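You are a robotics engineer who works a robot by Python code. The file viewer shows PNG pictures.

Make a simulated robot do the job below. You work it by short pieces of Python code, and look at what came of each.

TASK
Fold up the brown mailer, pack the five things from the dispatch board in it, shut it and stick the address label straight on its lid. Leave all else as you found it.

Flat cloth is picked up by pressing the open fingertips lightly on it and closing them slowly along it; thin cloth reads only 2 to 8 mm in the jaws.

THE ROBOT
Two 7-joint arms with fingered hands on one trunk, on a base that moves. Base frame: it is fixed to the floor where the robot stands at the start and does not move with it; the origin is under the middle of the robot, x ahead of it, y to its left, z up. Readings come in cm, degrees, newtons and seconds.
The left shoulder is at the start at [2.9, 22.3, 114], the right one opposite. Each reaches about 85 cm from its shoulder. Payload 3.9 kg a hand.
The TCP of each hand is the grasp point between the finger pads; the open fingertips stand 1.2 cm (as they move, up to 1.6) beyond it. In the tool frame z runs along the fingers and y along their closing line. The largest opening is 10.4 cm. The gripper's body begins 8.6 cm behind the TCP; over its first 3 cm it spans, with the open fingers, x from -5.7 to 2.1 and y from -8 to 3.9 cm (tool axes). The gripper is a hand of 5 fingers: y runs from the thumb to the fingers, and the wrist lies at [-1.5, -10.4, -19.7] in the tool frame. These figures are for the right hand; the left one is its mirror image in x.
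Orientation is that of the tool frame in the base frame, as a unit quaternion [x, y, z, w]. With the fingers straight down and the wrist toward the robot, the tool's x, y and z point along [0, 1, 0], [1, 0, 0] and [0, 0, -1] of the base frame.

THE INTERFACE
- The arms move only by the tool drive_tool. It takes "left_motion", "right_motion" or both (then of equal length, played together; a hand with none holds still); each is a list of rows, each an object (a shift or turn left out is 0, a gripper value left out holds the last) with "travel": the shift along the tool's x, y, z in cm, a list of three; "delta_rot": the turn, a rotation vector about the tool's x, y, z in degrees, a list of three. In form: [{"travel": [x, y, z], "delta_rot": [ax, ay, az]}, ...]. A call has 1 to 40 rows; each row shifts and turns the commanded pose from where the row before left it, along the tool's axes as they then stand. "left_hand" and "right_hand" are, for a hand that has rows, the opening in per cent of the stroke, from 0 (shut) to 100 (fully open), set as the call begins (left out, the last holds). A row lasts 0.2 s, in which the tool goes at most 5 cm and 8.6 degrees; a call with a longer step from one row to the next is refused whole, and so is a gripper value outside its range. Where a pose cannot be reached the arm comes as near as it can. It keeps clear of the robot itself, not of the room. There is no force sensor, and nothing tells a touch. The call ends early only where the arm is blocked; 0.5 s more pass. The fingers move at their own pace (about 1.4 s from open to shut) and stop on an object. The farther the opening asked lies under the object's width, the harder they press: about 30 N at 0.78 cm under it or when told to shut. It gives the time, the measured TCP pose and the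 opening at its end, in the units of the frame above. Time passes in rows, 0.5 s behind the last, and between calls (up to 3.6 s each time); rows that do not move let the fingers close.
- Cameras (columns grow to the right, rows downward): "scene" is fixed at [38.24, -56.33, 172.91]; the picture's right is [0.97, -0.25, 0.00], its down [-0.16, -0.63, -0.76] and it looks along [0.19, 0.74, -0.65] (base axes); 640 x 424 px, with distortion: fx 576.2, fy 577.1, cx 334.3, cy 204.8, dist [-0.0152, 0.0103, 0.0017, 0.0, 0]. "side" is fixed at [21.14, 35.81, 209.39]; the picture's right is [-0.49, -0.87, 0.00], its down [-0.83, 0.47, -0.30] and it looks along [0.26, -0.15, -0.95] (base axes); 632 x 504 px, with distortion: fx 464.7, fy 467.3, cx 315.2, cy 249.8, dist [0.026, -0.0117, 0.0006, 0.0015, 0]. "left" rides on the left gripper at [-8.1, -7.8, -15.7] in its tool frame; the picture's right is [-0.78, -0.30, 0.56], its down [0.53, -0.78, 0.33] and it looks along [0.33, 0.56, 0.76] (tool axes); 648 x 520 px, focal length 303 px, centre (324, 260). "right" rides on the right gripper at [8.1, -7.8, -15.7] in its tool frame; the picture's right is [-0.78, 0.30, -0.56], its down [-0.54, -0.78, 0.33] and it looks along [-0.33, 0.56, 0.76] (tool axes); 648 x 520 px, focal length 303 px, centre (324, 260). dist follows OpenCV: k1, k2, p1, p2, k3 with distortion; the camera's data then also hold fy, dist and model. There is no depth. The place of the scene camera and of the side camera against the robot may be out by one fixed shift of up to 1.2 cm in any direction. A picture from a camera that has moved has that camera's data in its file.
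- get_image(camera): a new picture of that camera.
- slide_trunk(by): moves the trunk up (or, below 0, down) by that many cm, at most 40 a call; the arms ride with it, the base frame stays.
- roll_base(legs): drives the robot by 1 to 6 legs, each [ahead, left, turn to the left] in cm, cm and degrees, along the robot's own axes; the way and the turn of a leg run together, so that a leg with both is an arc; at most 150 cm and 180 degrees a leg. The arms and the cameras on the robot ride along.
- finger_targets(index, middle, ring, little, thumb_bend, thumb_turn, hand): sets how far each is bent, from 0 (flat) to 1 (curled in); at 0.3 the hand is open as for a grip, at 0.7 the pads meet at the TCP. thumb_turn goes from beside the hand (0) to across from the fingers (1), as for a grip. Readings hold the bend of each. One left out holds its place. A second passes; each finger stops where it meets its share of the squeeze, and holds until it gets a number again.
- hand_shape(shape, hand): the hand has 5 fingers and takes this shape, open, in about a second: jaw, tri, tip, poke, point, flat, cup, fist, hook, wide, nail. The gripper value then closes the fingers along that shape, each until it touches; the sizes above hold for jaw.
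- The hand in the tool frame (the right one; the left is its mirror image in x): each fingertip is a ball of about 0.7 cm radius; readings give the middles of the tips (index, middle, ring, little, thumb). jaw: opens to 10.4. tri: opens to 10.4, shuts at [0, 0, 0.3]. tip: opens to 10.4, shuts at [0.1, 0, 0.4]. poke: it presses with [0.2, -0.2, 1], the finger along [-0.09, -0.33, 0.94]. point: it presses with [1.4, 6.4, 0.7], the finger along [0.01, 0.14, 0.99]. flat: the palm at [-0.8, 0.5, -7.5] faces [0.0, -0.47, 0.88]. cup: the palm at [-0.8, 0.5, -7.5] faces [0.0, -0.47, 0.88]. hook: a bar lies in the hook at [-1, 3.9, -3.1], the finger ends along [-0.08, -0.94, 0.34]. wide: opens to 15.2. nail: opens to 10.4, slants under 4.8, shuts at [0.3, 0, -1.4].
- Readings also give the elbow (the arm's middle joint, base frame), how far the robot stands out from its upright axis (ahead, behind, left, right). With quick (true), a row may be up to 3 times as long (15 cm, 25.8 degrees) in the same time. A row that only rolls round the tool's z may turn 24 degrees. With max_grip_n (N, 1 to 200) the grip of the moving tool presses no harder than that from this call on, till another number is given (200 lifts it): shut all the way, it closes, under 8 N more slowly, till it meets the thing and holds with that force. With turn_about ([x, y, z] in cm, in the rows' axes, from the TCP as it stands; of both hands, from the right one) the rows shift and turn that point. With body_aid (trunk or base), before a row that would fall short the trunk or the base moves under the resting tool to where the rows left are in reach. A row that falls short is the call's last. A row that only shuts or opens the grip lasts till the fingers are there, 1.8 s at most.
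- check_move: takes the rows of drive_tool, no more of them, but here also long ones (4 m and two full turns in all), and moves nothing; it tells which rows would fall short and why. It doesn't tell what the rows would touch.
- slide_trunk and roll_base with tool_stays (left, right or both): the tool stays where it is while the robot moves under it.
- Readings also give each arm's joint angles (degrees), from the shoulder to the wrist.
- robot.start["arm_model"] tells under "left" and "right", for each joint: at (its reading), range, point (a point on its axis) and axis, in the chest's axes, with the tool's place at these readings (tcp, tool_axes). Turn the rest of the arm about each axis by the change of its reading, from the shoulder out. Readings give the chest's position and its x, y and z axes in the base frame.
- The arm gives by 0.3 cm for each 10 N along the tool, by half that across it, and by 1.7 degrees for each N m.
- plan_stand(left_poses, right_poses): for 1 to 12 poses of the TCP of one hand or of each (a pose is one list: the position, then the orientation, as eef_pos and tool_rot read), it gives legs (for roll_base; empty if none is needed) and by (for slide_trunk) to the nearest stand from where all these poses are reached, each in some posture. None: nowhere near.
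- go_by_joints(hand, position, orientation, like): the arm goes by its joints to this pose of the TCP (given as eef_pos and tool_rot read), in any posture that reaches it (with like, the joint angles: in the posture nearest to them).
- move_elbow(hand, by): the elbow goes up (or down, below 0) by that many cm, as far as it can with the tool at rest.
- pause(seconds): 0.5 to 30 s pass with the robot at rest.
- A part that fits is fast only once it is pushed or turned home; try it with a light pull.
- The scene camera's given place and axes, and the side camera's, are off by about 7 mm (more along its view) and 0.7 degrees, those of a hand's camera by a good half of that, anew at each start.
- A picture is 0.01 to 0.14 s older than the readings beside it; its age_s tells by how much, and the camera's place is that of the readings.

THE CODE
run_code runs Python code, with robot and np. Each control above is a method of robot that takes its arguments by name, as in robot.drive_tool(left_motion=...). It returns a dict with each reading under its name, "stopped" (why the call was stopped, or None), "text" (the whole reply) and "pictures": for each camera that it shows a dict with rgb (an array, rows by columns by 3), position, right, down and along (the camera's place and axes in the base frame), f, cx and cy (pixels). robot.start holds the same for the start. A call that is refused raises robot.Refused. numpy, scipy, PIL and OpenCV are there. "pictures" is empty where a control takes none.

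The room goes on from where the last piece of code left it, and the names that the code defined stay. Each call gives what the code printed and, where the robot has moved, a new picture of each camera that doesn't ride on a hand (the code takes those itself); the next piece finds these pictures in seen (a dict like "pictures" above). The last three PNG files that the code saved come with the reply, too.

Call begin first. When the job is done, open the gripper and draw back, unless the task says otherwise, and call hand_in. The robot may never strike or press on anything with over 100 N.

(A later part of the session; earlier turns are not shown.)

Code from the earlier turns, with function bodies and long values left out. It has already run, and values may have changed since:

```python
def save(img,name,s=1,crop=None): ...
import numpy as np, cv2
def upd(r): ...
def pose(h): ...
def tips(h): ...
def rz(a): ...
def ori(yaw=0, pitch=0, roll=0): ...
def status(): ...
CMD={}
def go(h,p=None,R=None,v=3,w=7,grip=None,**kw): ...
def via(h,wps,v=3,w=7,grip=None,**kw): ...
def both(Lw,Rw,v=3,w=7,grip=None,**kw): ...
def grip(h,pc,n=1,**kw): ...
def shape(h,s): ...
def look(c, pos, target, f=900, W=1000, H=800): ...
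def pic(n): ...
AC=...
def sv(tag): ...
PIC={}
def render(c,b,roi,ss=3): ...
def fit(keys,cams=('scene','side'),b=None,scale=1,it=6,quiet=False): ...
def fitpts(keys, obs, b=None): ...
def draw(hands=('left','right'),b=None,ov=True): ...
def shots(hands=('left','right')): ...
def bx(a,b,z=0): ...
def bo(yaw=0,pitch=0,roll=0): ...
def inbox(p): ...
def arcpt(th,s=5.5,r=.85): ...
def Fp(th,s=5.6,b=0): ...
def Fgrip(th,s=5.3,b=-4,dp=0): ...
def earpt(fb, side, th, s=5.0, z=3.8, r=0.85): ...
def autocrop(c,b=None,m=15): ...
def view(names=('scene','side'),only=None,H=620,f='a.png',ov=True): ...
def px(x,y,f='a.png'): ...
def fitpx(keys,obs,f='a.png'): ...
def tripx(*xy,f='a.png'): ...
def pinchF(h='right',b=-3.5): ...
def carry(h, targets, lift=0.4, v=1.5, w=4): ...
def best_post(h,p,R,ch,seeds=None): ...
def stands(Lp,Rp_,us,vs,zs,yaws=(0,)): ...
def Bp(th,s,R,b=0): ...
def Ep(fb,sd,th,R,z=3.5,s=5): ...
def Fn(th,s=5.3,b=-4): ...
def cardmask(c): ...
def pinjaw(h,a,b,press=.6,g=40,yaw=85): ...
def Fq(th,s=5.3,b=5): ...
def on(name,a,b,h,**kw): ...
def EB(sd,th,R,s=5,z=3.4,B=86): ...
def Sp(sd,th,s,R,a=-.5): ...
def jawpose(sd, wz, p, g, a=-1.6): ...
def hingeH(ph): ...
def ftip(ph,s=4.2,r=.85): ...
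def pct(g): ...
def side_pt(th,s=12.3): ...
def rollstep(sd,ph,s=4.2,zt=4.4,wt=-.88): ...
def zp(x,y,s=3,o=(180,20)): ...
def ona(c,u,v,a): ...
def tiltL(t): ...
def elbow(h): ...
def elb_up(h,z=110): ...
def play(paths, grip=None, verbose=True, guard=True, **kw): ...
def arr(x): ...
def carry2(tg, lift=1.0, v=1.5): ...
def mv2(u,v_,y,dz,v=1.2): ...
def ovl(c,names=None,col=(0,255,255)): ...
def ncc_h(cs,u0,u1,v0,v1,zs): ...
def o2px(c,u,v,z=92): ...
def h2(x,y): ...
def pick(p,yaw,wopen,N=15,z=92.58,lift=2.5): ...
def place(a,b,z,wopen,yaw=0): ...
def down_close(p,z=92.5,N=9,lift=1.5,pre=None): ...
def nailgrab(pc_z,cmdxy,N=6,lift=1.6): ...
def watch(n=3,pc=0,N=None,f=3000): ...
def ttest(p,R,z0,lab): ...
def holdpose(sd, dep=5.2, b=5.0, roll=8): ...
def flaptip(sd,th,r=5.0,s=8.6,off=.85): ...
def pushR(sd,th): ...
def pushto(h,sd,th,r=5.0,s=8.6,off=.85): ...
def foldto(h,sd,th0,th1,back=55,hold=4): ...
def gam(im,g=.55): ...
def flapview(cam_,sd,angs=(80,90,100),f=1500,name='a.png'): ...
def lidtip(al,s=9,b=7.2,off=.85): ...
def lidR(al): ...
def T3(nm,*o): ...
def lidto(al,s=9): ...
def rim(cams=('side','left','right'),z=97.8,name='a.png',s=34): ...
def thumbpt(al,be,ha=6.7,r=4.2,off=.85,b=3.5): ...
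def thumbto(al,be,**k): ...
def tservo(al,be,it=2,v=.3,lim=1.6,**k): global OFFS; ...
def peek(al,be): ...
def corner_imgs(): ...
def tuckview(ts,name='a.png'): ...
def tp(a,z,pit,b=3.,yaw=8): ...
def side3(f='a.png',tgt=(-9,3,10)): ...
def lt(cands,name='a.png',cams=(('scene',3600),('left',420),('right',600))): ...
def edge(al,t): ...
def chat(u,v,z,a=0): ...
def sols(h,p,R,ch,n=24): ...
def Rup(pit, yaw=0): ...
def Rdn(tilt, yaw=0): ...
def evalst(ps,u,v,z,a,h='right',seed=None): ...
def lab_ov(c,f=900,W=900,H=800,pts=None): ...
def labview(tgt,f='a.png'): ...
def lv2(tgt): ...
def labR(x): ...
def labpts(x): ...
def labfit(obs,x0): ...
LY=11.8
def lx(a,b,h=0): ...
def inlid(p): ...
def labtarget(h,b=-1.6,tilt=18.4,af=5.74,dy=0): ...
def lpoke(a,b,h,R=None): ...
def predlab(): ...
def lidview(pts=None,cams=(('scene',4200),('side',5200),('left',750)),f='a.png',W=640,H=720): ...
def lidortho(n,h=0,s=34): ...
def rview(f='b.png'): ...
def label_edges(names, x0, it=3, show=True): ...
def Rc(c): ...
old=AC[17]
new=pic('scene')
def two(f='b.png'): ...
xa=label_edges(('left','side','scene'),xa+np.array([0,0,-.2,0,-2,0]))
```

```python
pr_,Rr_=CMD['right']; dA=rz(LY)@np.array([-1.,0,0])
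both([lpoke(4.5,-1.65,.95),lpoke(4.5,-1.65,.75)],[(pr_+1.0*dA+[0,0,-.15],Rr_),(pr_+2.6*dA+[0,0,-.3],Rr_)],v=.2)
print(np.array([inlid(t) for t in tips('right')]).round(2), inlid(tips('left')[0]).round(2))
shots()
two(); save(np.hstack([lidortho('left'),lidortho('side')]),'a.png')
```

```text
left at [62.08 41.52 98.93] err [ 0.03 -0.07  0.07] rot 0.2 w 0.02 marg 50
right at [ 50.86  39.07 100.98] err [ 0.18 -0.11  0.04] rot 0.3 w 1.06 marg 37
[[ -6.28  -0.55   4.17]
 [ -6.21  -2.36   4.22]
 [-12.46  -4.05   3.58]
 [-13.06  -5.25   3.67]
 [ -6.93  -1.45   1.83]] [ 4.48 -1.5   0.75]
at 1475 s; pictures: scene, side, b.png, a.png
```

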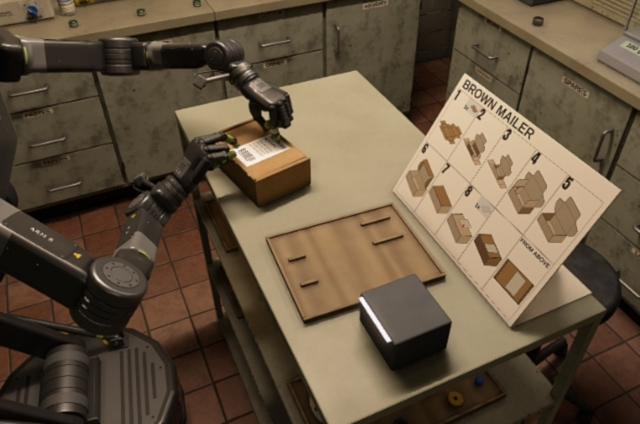

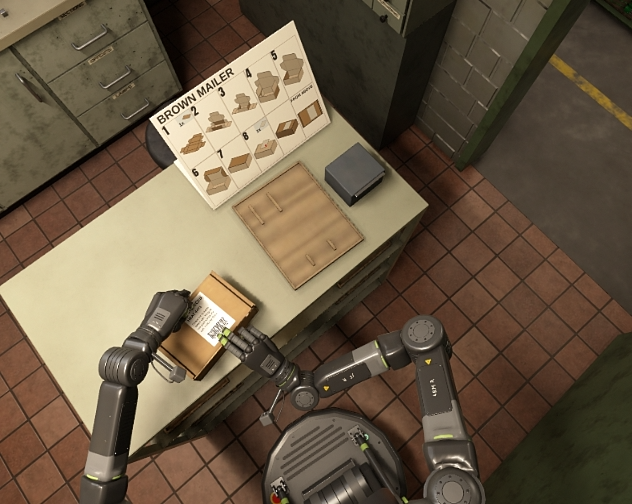

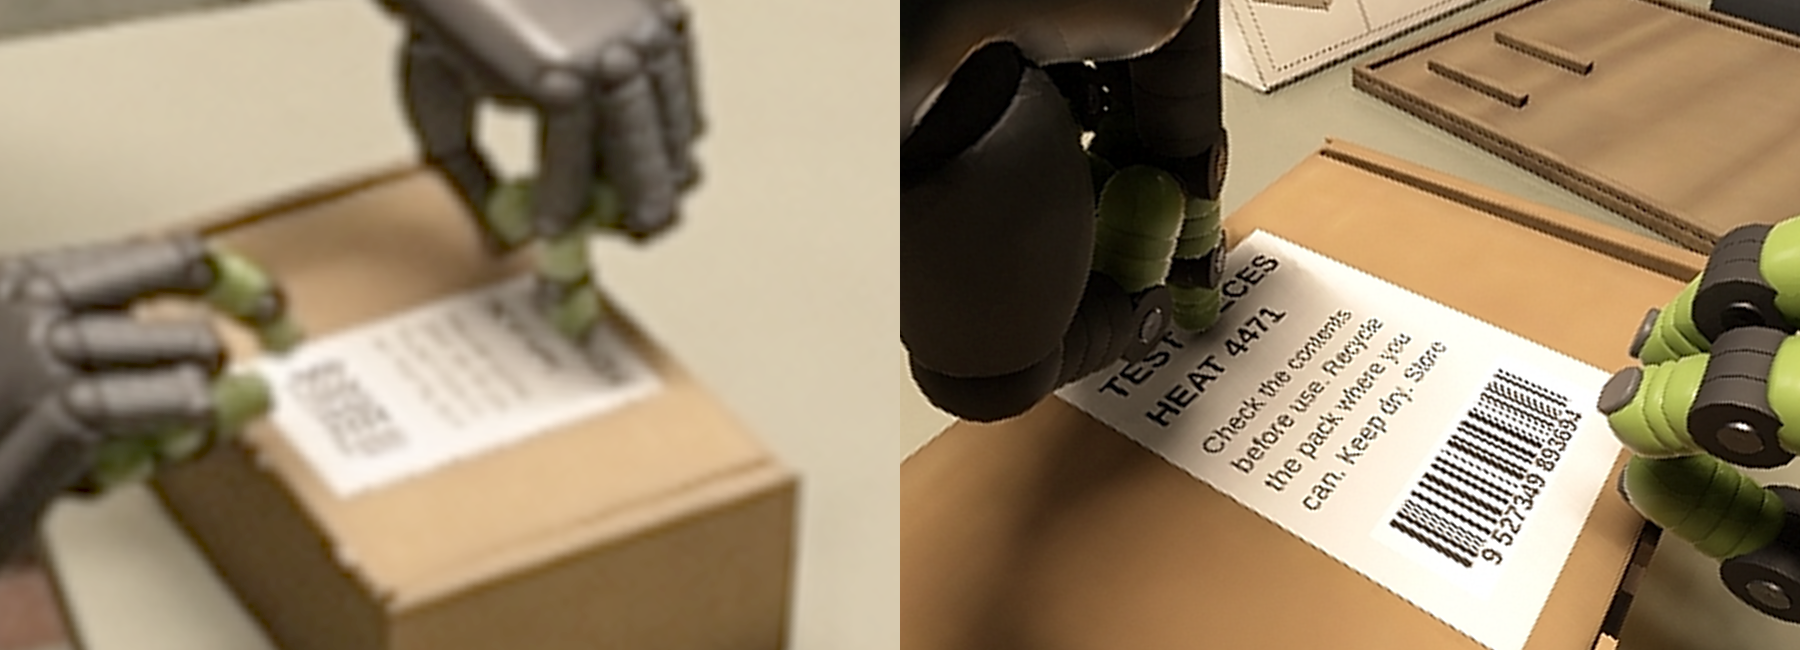

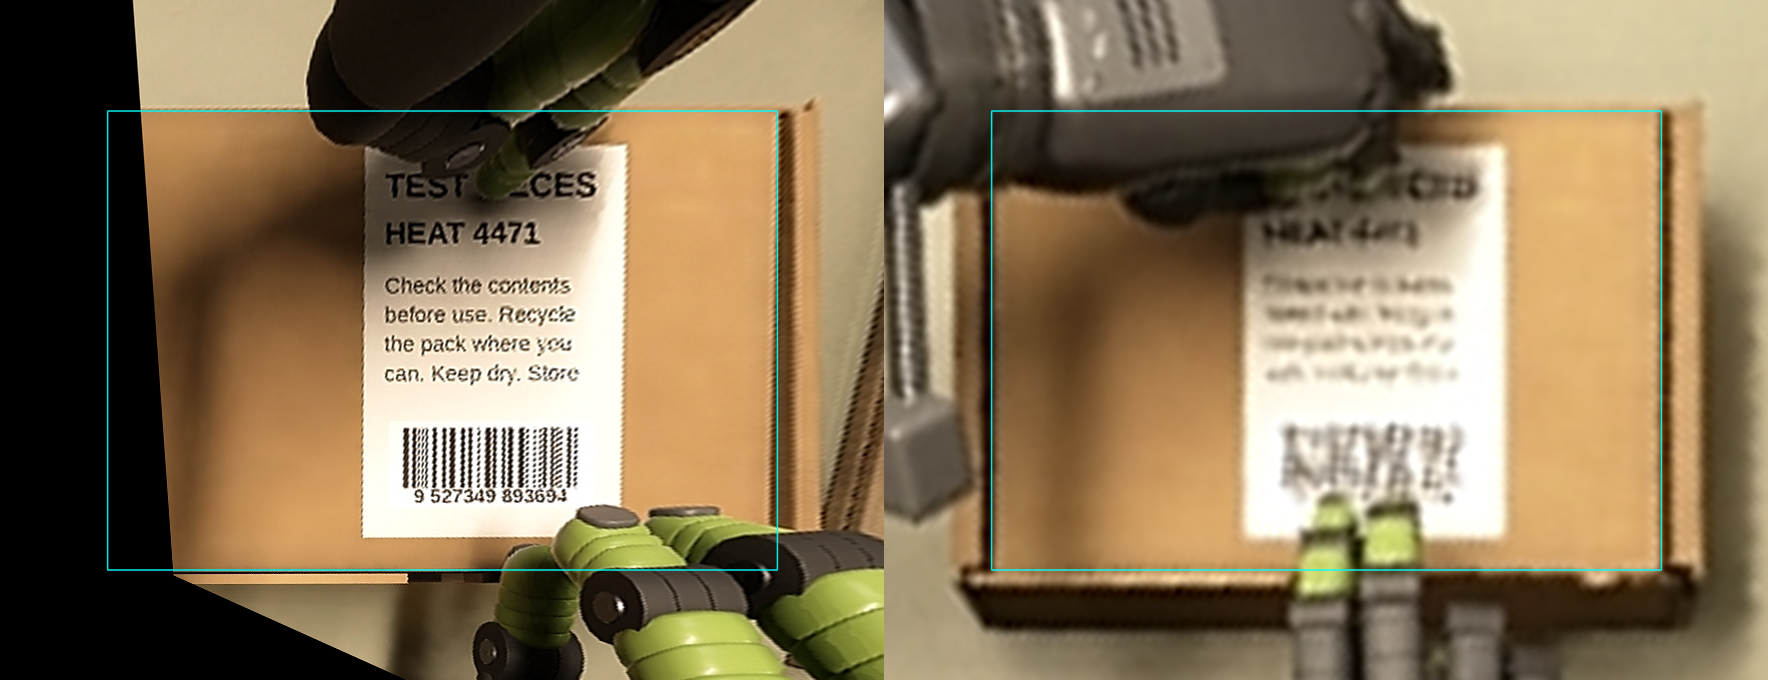

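```python
pr_,Rr_=CMD['right']
go('right',pr_+5*dA+[0,0,1.0],Rr_,v=1)
def hl(a): return .0+.022*a
def press(a,b,d=.42,hold=1.):
    via('left',[lpoke(a,b,hl(a)+1.5)],v=1.,verbose=False)
    go('left',*lpoke(a,b,hl(a)+.72-d),v=.25,verbose=False)
    upd(robot.pause(seconds=hold))
    t=inlid(tips('left')[0]); print((a,b),'tip',t.round(2),'cmd h',round(hl(a)+.72-d,2),'TCP err',(pose('left')[0]-CMD['left'][0]).round(2))
    go('left',*lpoke(a,b,hl(a)+1.5),v=.5,verbose=False)
go('left',*lpoke(4.5,-1.65,.4),v=.2); upd(robot.pause(seconds=1)); print(inlid(tips('left')[0]).round(2))
go('left',*lpoke(4.5,-1.65,1.6),v=.5)
press(0,-1.55)
shots(); two(); rview('a.png')
```

```text
right at [ 45.72  38.02 101.98] err [-0.06 -0.14  0.04] rot 0.3 w 1.06 marg 26
left at [62.18 41.5  98.96] err [ 0.13 -0.09  0.45] rot 0.3 w 0.02 marg 50
[ 4.55 -1.56  0.87]
left at [62.16 41.64 99.63] err [ 0.11  0.04 -0.08] rot 0.4 w 0.02 marg 50
(0, -1.55) tip [-0.04 -1.49  0.67] cmd h 0.3 TCP err [ 0.03 -0.08  0.41]
at 1484 s; pictures: scene, side, b.png, a.png
```

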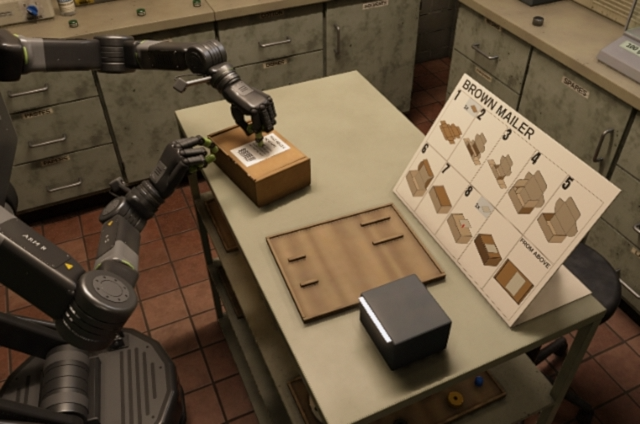

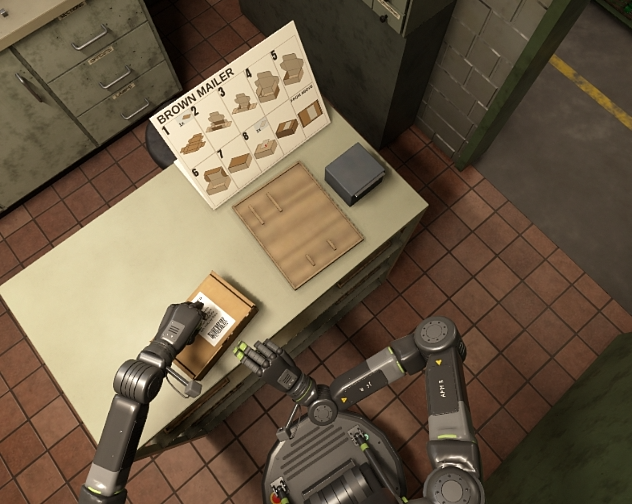

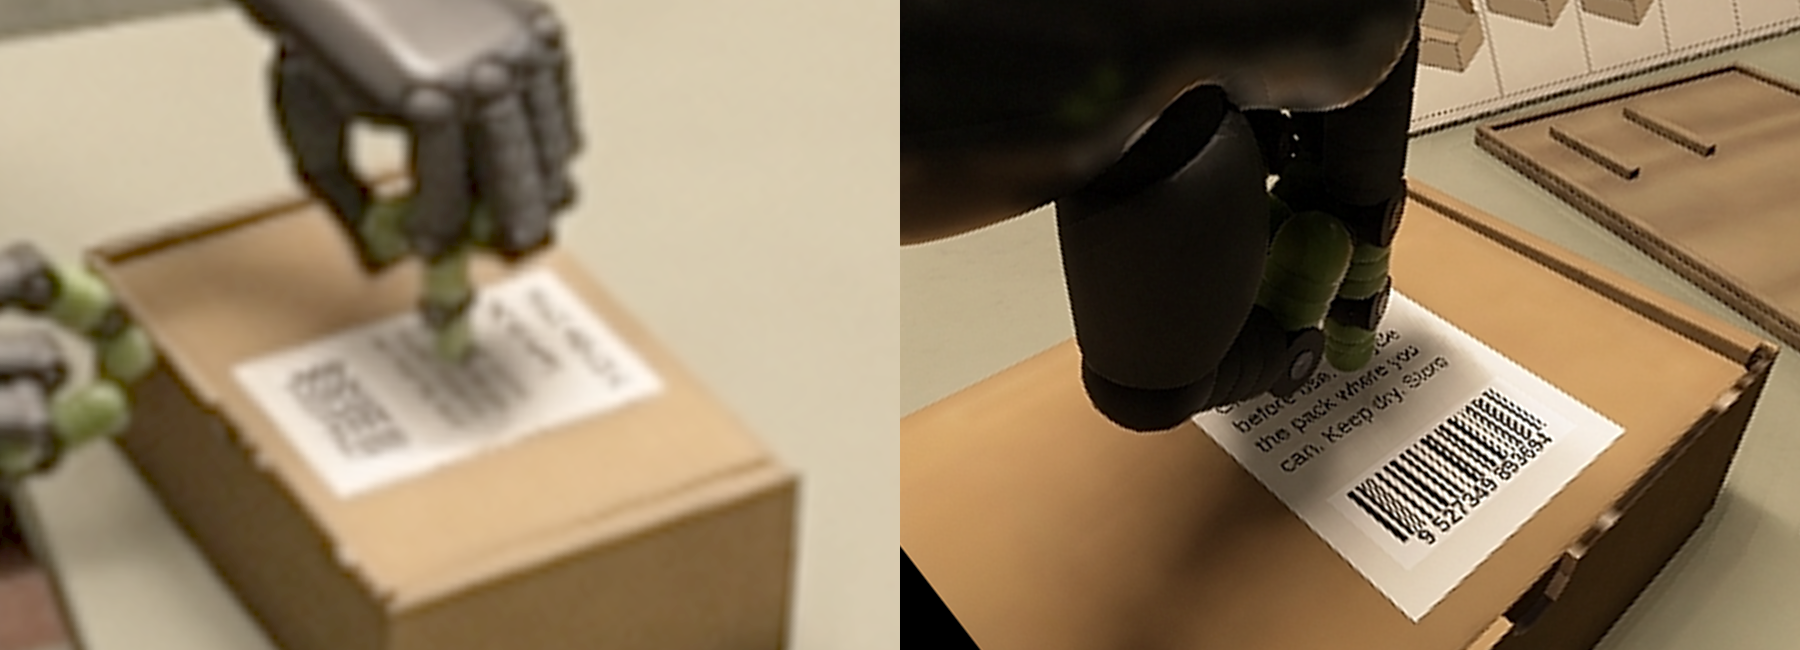

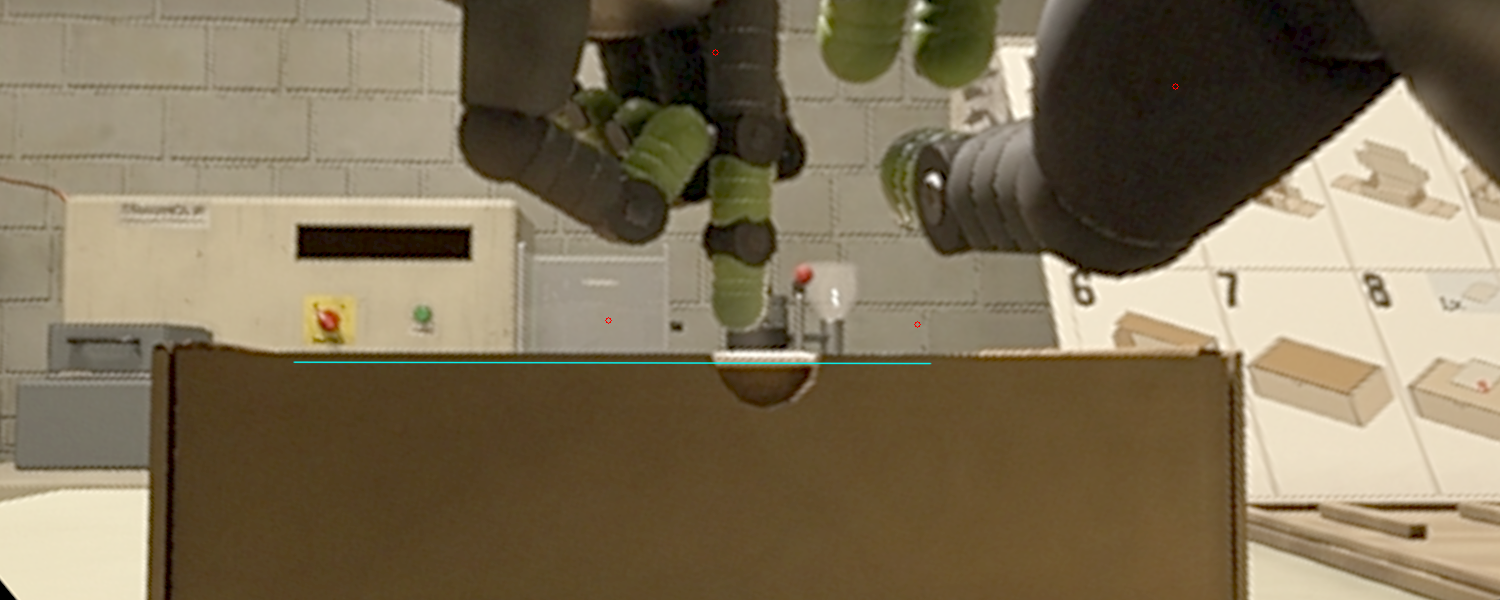

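```python
pr_,Rr_=CMD['right']
go('right',pr_+[3,-16,6],Rr_,v=2)
for a,b in [(-4.5,-1.5),(-4.5,1.2),(0,1.2),(4.5,1.2),(4.5,-4.2),(0,-4.2),(-4.5,-4.2),(-2.2,-1.5),(2.2,-1.5)]:
    press(a,b,d=.4,hold=.7)
go('left',*lpoke(5,5,8),v=2)
shots(); save(np.hstack([lidortho('left'),lidortho('side')]),'a.png')
xa=label_edges(('left','side','scene'),np.r_[lx(0.05,-1.5,0),LY,0,0])
```

```text
right at [ 48.59  22.03 107.76] err [-0.19 -0.13 -0.18] rot 0.4 w 1.06 marg 24
(-4.5, -1.5) tip [-4.51 -1.36  0.36] cmd h 0.22 TCP err [ 0.15 -0.09  0.24]
(-4.5, 1.2) tip [-4.56  1.15  0.57] cmd h 0.22 TCP err [-0.04 -0.06  0.33]
(0, 1.2) tip [-0.08  1.47  0.54] cmd h 0.32 TCP err [ 0.04 -0.06  0.37]
(4.5, 1.2) tip [4.51 1.54 0.95] cmd h 0.42 TCP err [0.05 0.05 0.51]
(4.5, -4.2) tip [ 4.55 -4.22  0.77] cmd h 0.42 TCP err [ 0.07 -0.14  0.38]
(0, -4.2) tip [-0.04 -3.99  0.64] cmd h 0.32 TCP err [-0.03 -0.02  0.36]
(-4.5, -4.2) tip [-4.79 -3.97  0.32] cmd h 0.22 TCP err [-0.06 -0.06  0.17]
(-2.2, -1.5) tip [-2.34 -1.25  0.6 ] cmd h 0.27 TCP err [-0.11  0.06  0.35]
(2.2, -1.5) tip [ 2.11 -1.43  0.84] cmd h 0.37 TCP err [-0.09 -0.1   0.46]
left at [ 61.12  48.18 106.02] err [-0.06 -0.02 -0.09] rot 0.3 w 0.02 marg 60
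('left', 'side', 'scene') n {'left': 64, 'side': 64, 'scene': 44} x [57.46 40.39 98.11 11.9   0.69  0.25] yaw off 0.1 rms 0.034
[[5.62, 2.38, 0.18], [5.63, -5.37, 0.14], [-5.85, -5.39, 0.28], [-5.86, 2.36, 0.31]]
at 1530 s; pictures: scene, side, a.png
```

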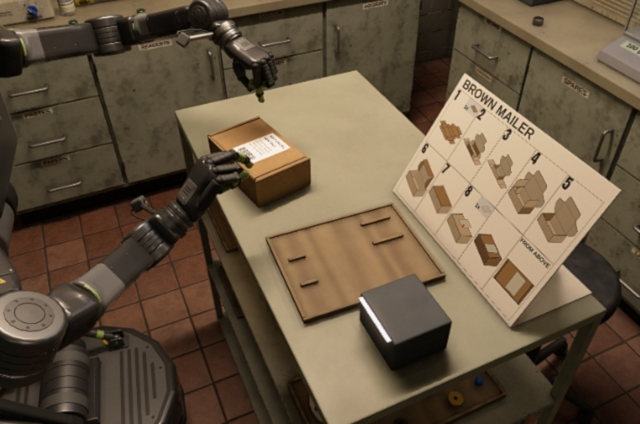

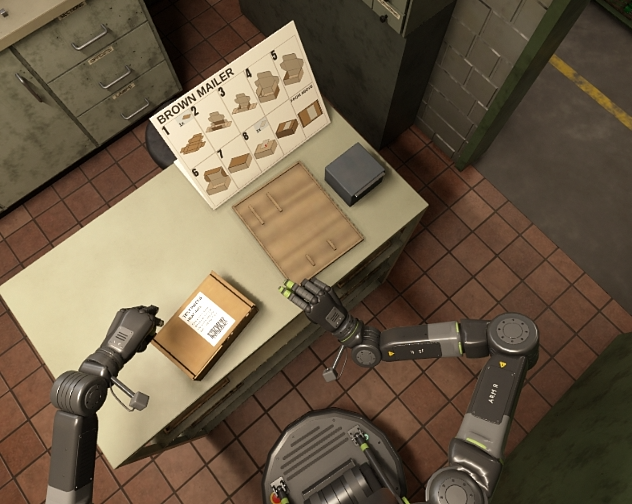

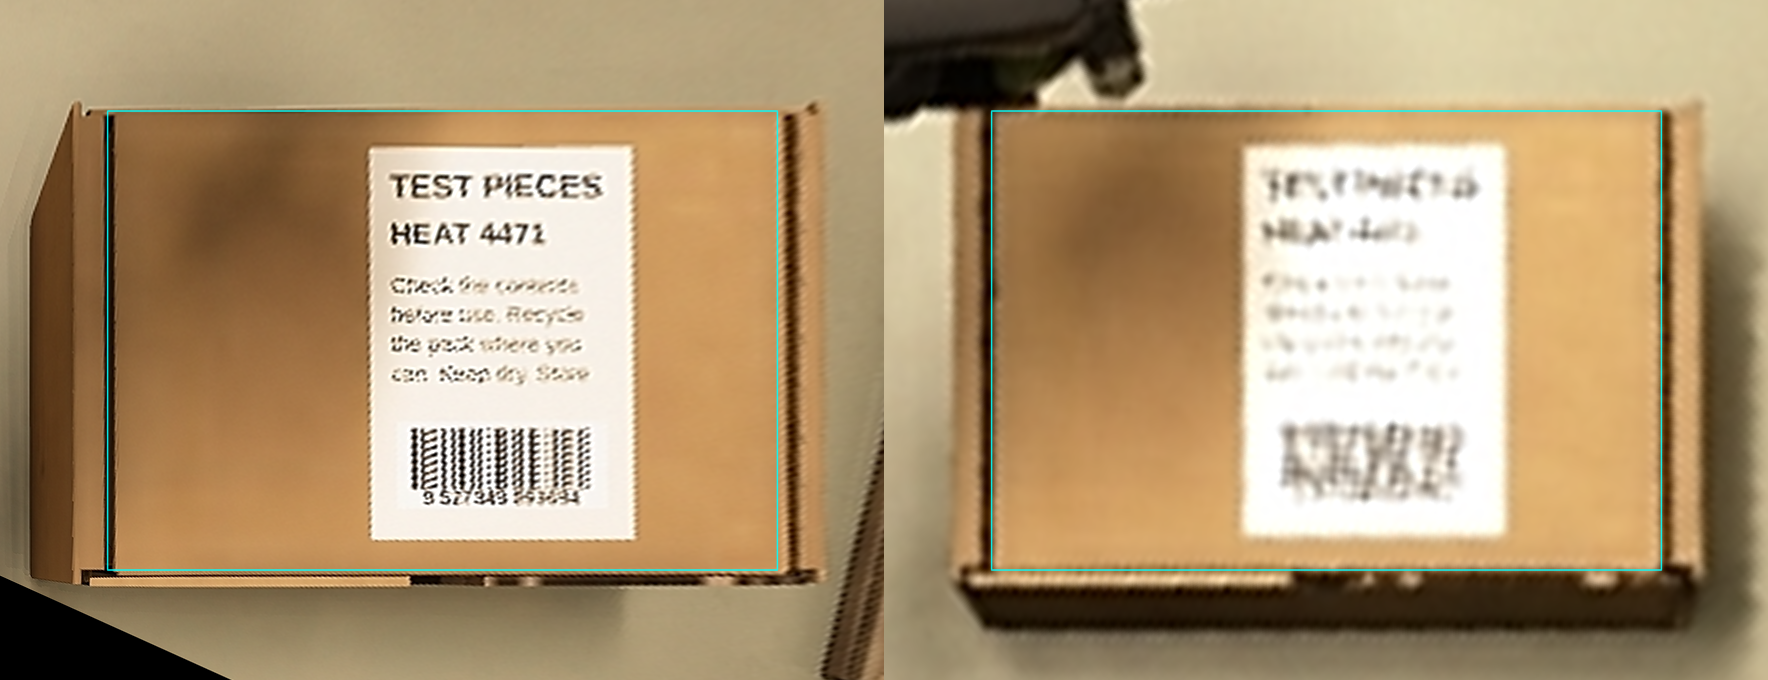

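```python
via('left',[lpoke(1,-.5,3),lpoke(1,-.5,1.3)],v=1.2,verbose=False)
go('left',*lpoke(1,-.5,.58),v=.2); print(inlid(tips('left')[0]).round(2))
go('left',*lpoke(1,-1.4,.58),v=.15); print(inlid(tips('left')[0]).round(2))
go('left',*lpoke(1,-1.4,2),v=.5,verbose=False)
go('left',*lpoke(5,5,8),v=2)
shots(); save(np.hstack([lidortho('left'),lidortho('side')]),'a.png')
xa2=label_edges(('left','side','scene'),xa)
```

```text
left at [58.28 41.98 98.85] err [-0.11 -0.03  0.16] rot 0.1 w 0.02 marg 56
[ 0.88 -0.16  0.7 ]
left at [58.72 41.1  98.81] err [ 0.15 -0.02  0.12] rot 0.2 w 0.02 marg 54
[ 1.13 -1.1   0.66]
left at [ 61.23  48.31 106.22] err [0.05 0.11 0.11] rot 0.3 w 0.02 marg 60
('left', 'side', 'scene') n {'left': 64, 'side': 64, 'scene': 44} x [57.47 40.4  98.05 11.84  0.03  0.34] yaw off 0.04 rms 0.027
[[5.63, 2.38, 0.19], [5.64, -5.37, 0.15], [-5.84, -5.37, 0.15], [-5.85, 2.38, 0.2]]
at 1538 s; pictures: scene, side, a.png
```

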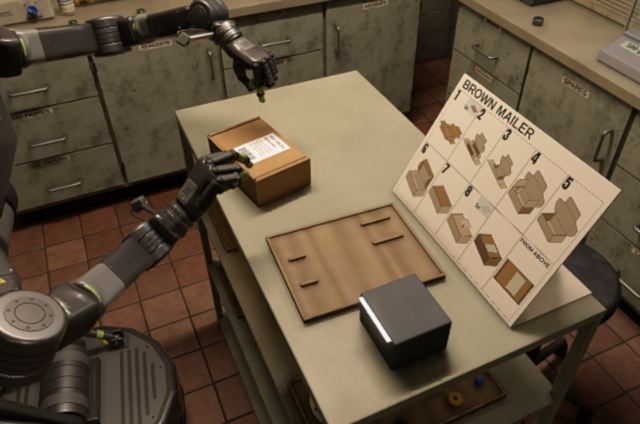

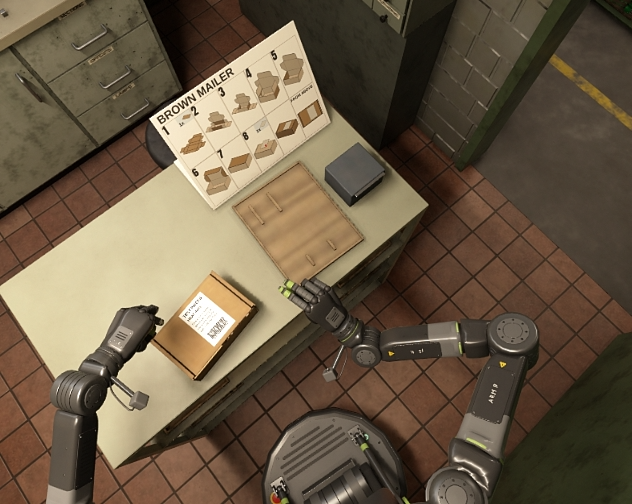

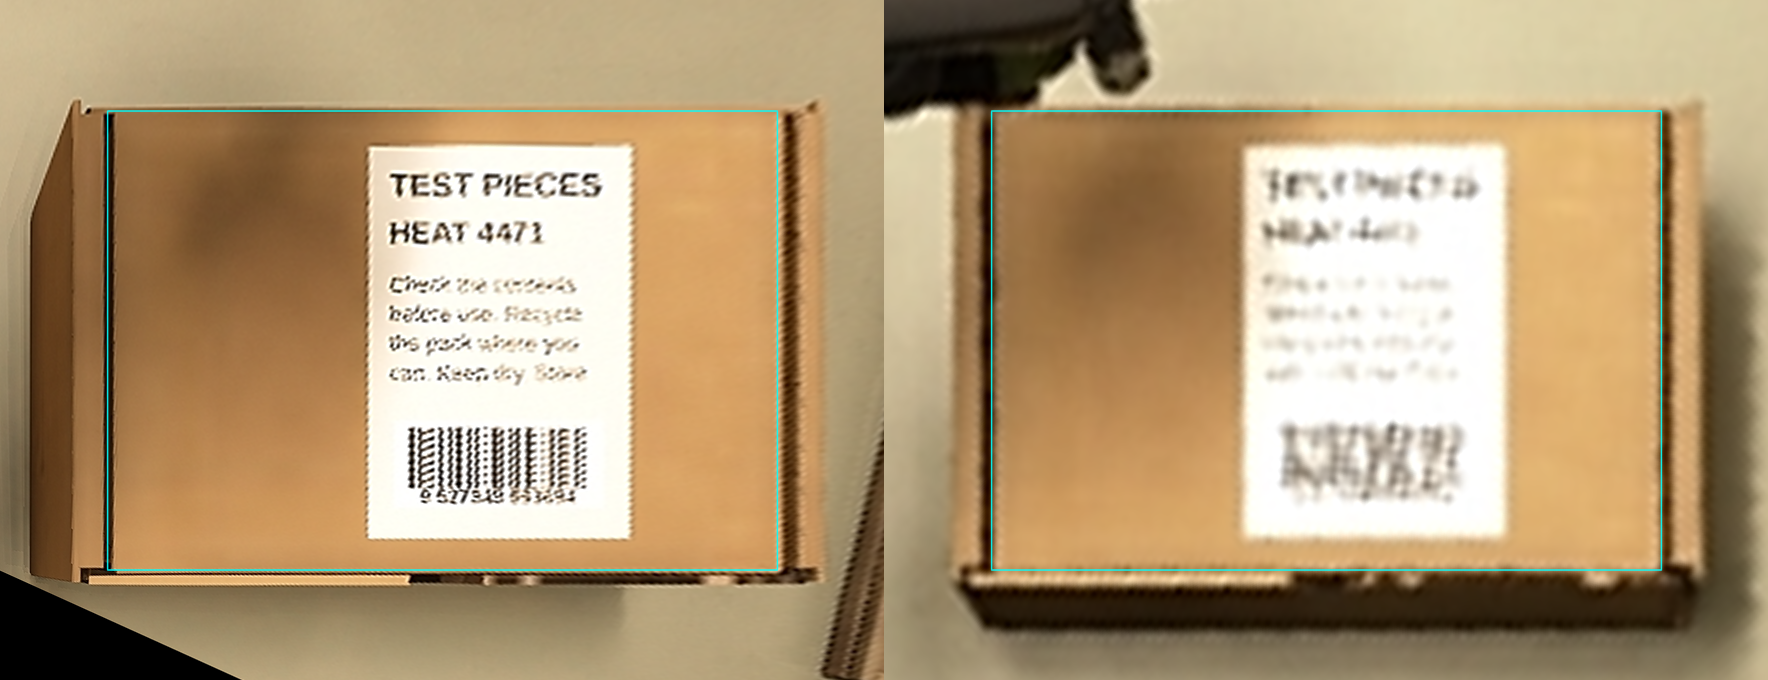

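```python
via('left',[(np.array([52,66,117.]),ori(-65,20))],v=2.5)
shape('left','jaw')
go('right',pr_+[0,0,1.0],Rr_,v=2)
upd(robot.pause(seconds=30))
shots()
save(gam(look(PIC['right'],None,lx(-4,0,-2),900,1500,650)['rgb']),'a.png')
save(np.hstack([gam(look(PIC['scene'],None,lx(0,0,-3),3400,900,700)['rgb']),gam(look(PIC['left'],None,lx(0,0,-3),1100,900,700)['rgb'],.9)]),'b.png')
```

```text
left at [ 52.04  66.03 116.93] err [ 0.04  0.03 -0.07] rot 0.1 w 0.02 marg 45
right at [ 45.65  38.14 102.74] err [-0.13 -0.02 -0.2 ] rot 0.3 w 1.06 marg 25
at 1575 s; pictures: scene, side, a.png, b.png
```

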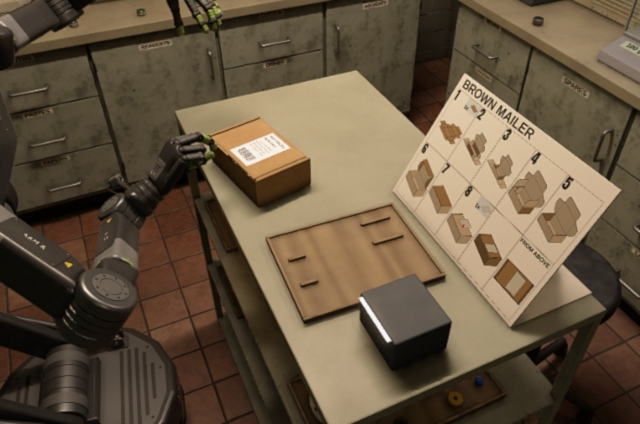

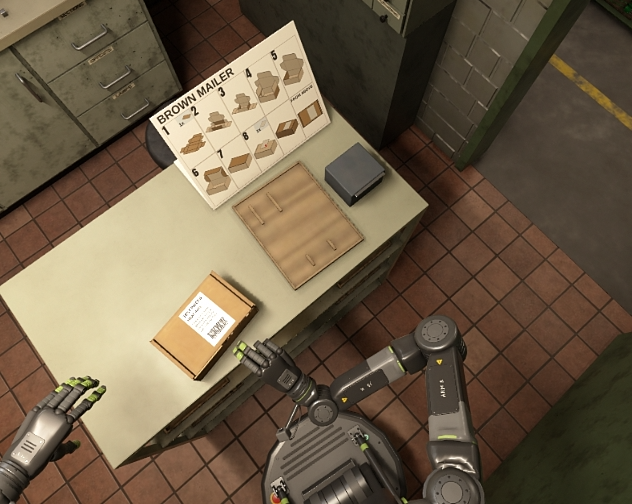

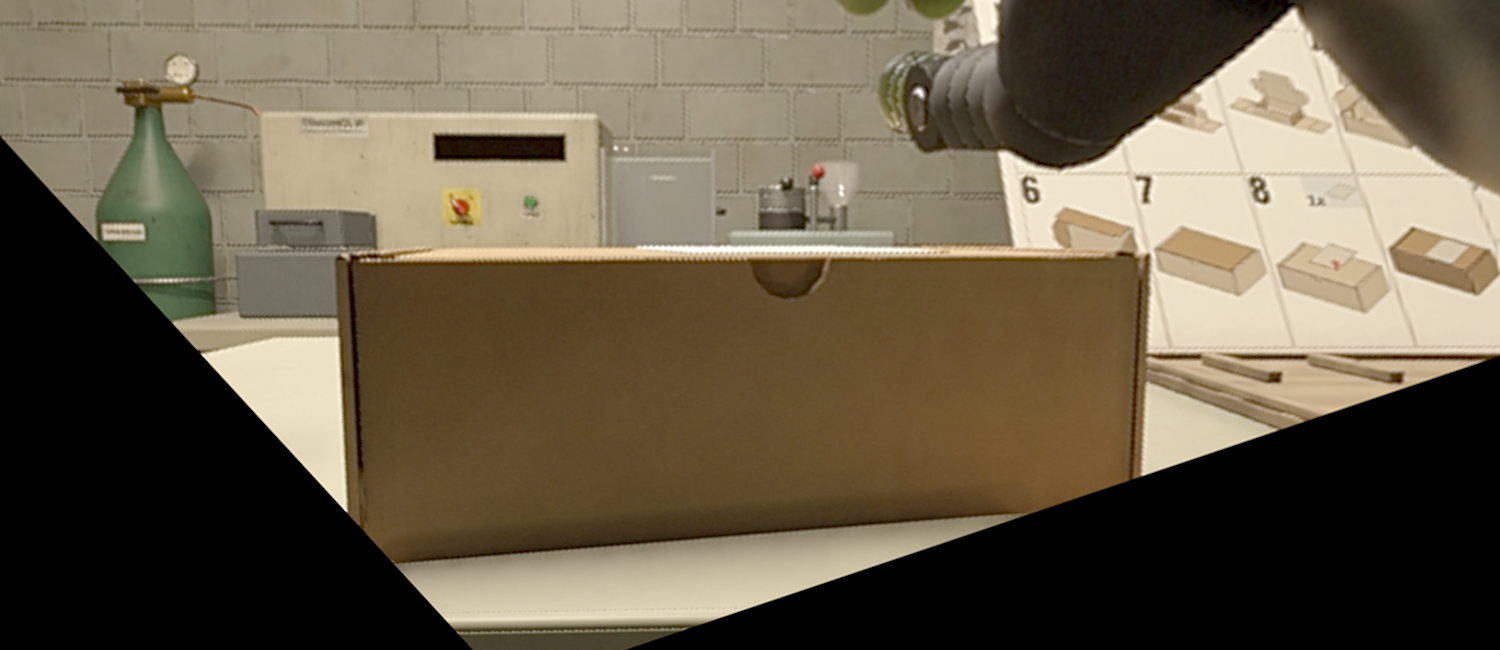

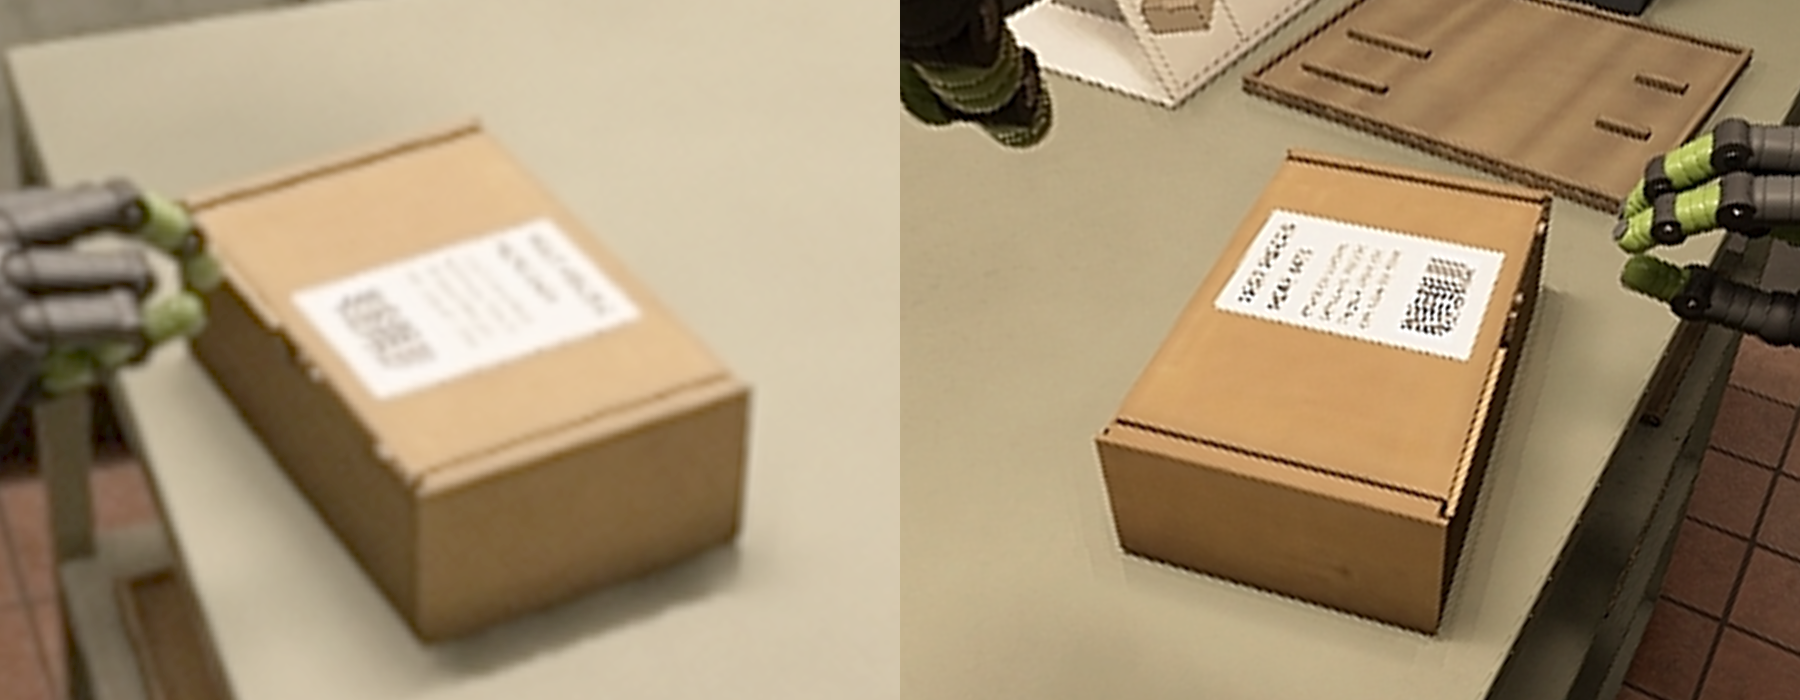

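```python
def strip(): return gam(look(pic('right'),None,lx(-7,0,0),2400,1500,220)['rgb'])
ims=[strip()]
for i in range(2):
    upd(robot.pause(seconds=30)); ims.append(strip())
save(np.vstack(ims),'a.png')
```

```text
at 1638 s; pictures: scene, side, a.png
```

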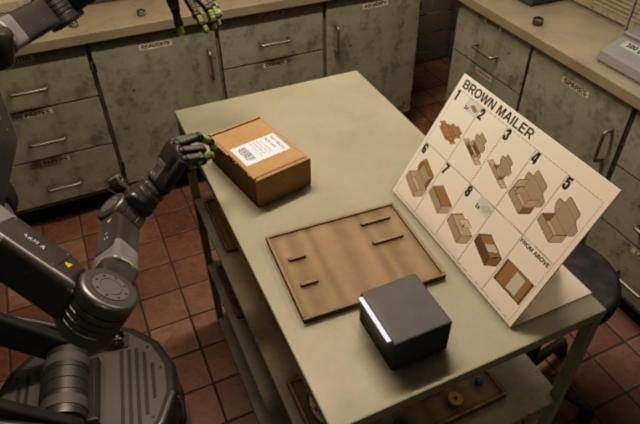

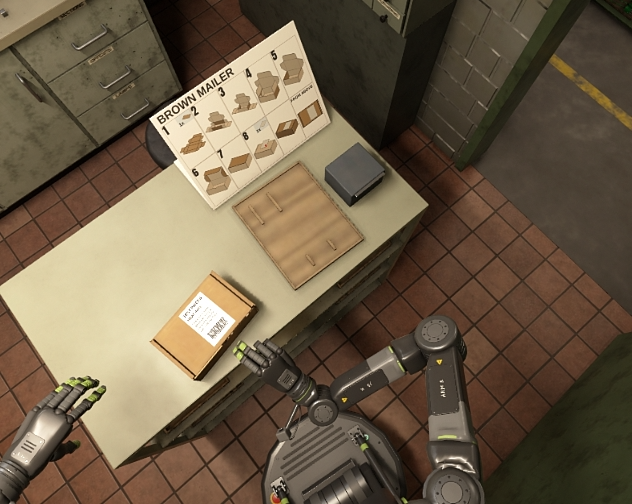

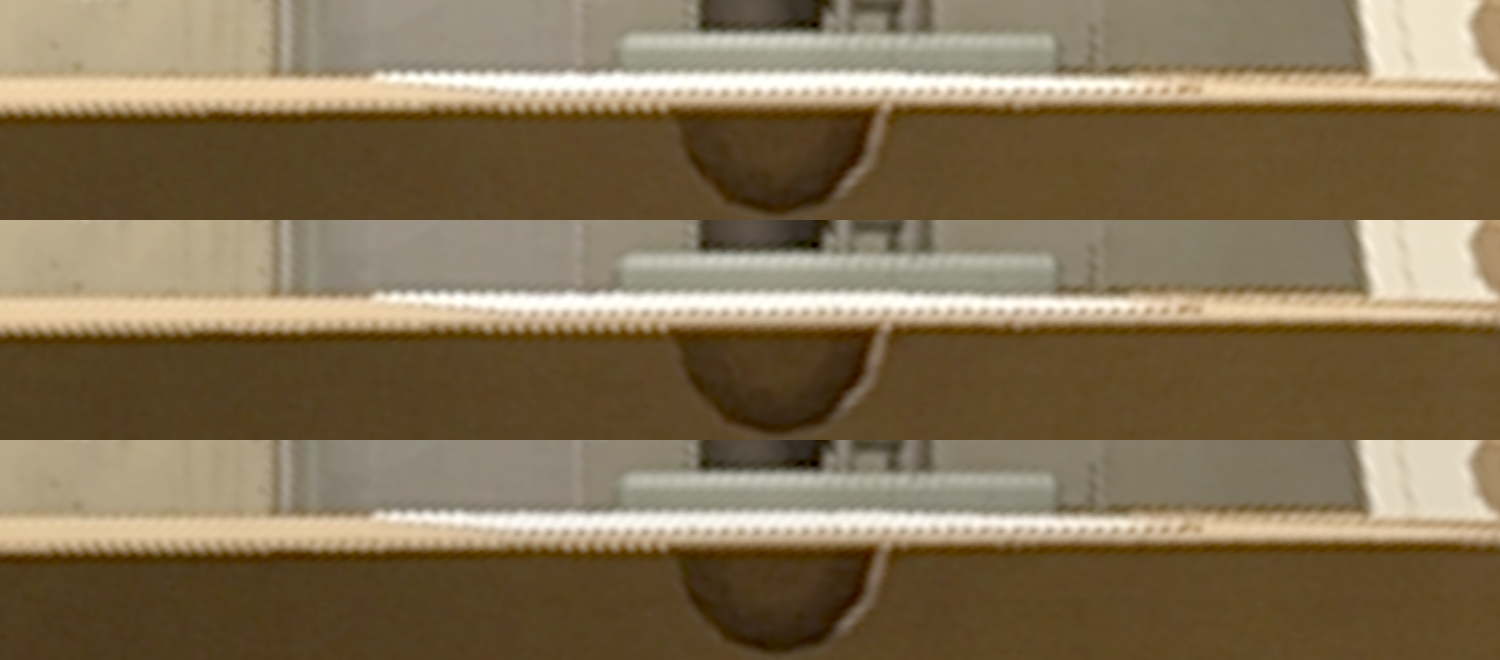

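```python
via('right',[(pr_+[1,-8,8],Rr_),(np.array([46,12,116.]),ori(0,55))],v=2.5)
shape('right','jaw'); grip('right',100,3); grip('left',100,3)
go('left',np.array([44,74,120.]),ori(-50,25),v=2.5)
print(status())
shots()
s0=robot.start['pictures']
save(np.vstack([np.hstack([s0['scene']['rgb'],PIC['scene']['rgb']]),np.hstack([cv2.resize(s0['side']['rgb'],(640,504)),cv2.resize(PIC['side']['rgb'],(640,504))])]),'a.png',1.45)
xf=label_edges(('side','scene'),xa2)
```

```text
right at [ 46.01  11.75 115.93] err [ 0.01 -0.25 -0.07] rot 0.4 w 1.06 marg 11
right at [ 46.03  11.73 115.96] err [ 0.03 -0.27 -0.04] rot 0.4 w 9.75 marg 11
left at [ 51.99  66.12 116.99] err [-0.01  0.12 -0.01] rot 0.1 w 9.74 marg 45
left at [ 44.04  74.02 120.01] err [0.04 0.02 0.01] rot 0.3 w 9.74 marg 30
left p [ 44.04  74.02 120.01] z [ 0.27 -0.32 -0.91] y [ 0.58 -0.7   0.42] w 9.74 q [ 68.2  94.6 -40.3 113.7 123.9 -54.7 -21.6] elb [  9.07 101.11 121.46]
right p [ 45.97  11.75 115.98] z [ 0.82 -0.   -0.57] y [ 0.57 -0.    0.82] w 9.75 q [ 84.   83.  -83.7 133.1  -5.2 -42.   93. ] elb [ -0.04  -8.38 118.69]
chest [ -2.11  47.2  119.34] robot [ 0.34 46.88] 2.2 trunk [-30.8, 8.3] t 1648.9
None
('side', 'scene') n {'side': 64, 'scene': 40} x [57.51 40.49 97.93 11.75 -0.53 -0.07] yaw off -0.05 rms 0.019
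[[5.69, 2.45, 0.1], [5.68, -5.3, 0.11], [-5.8, -5.29, -0.0], [-5.79, 2.46, -0.01]]
at 1649 s; pictures: scene, side, a.png
```

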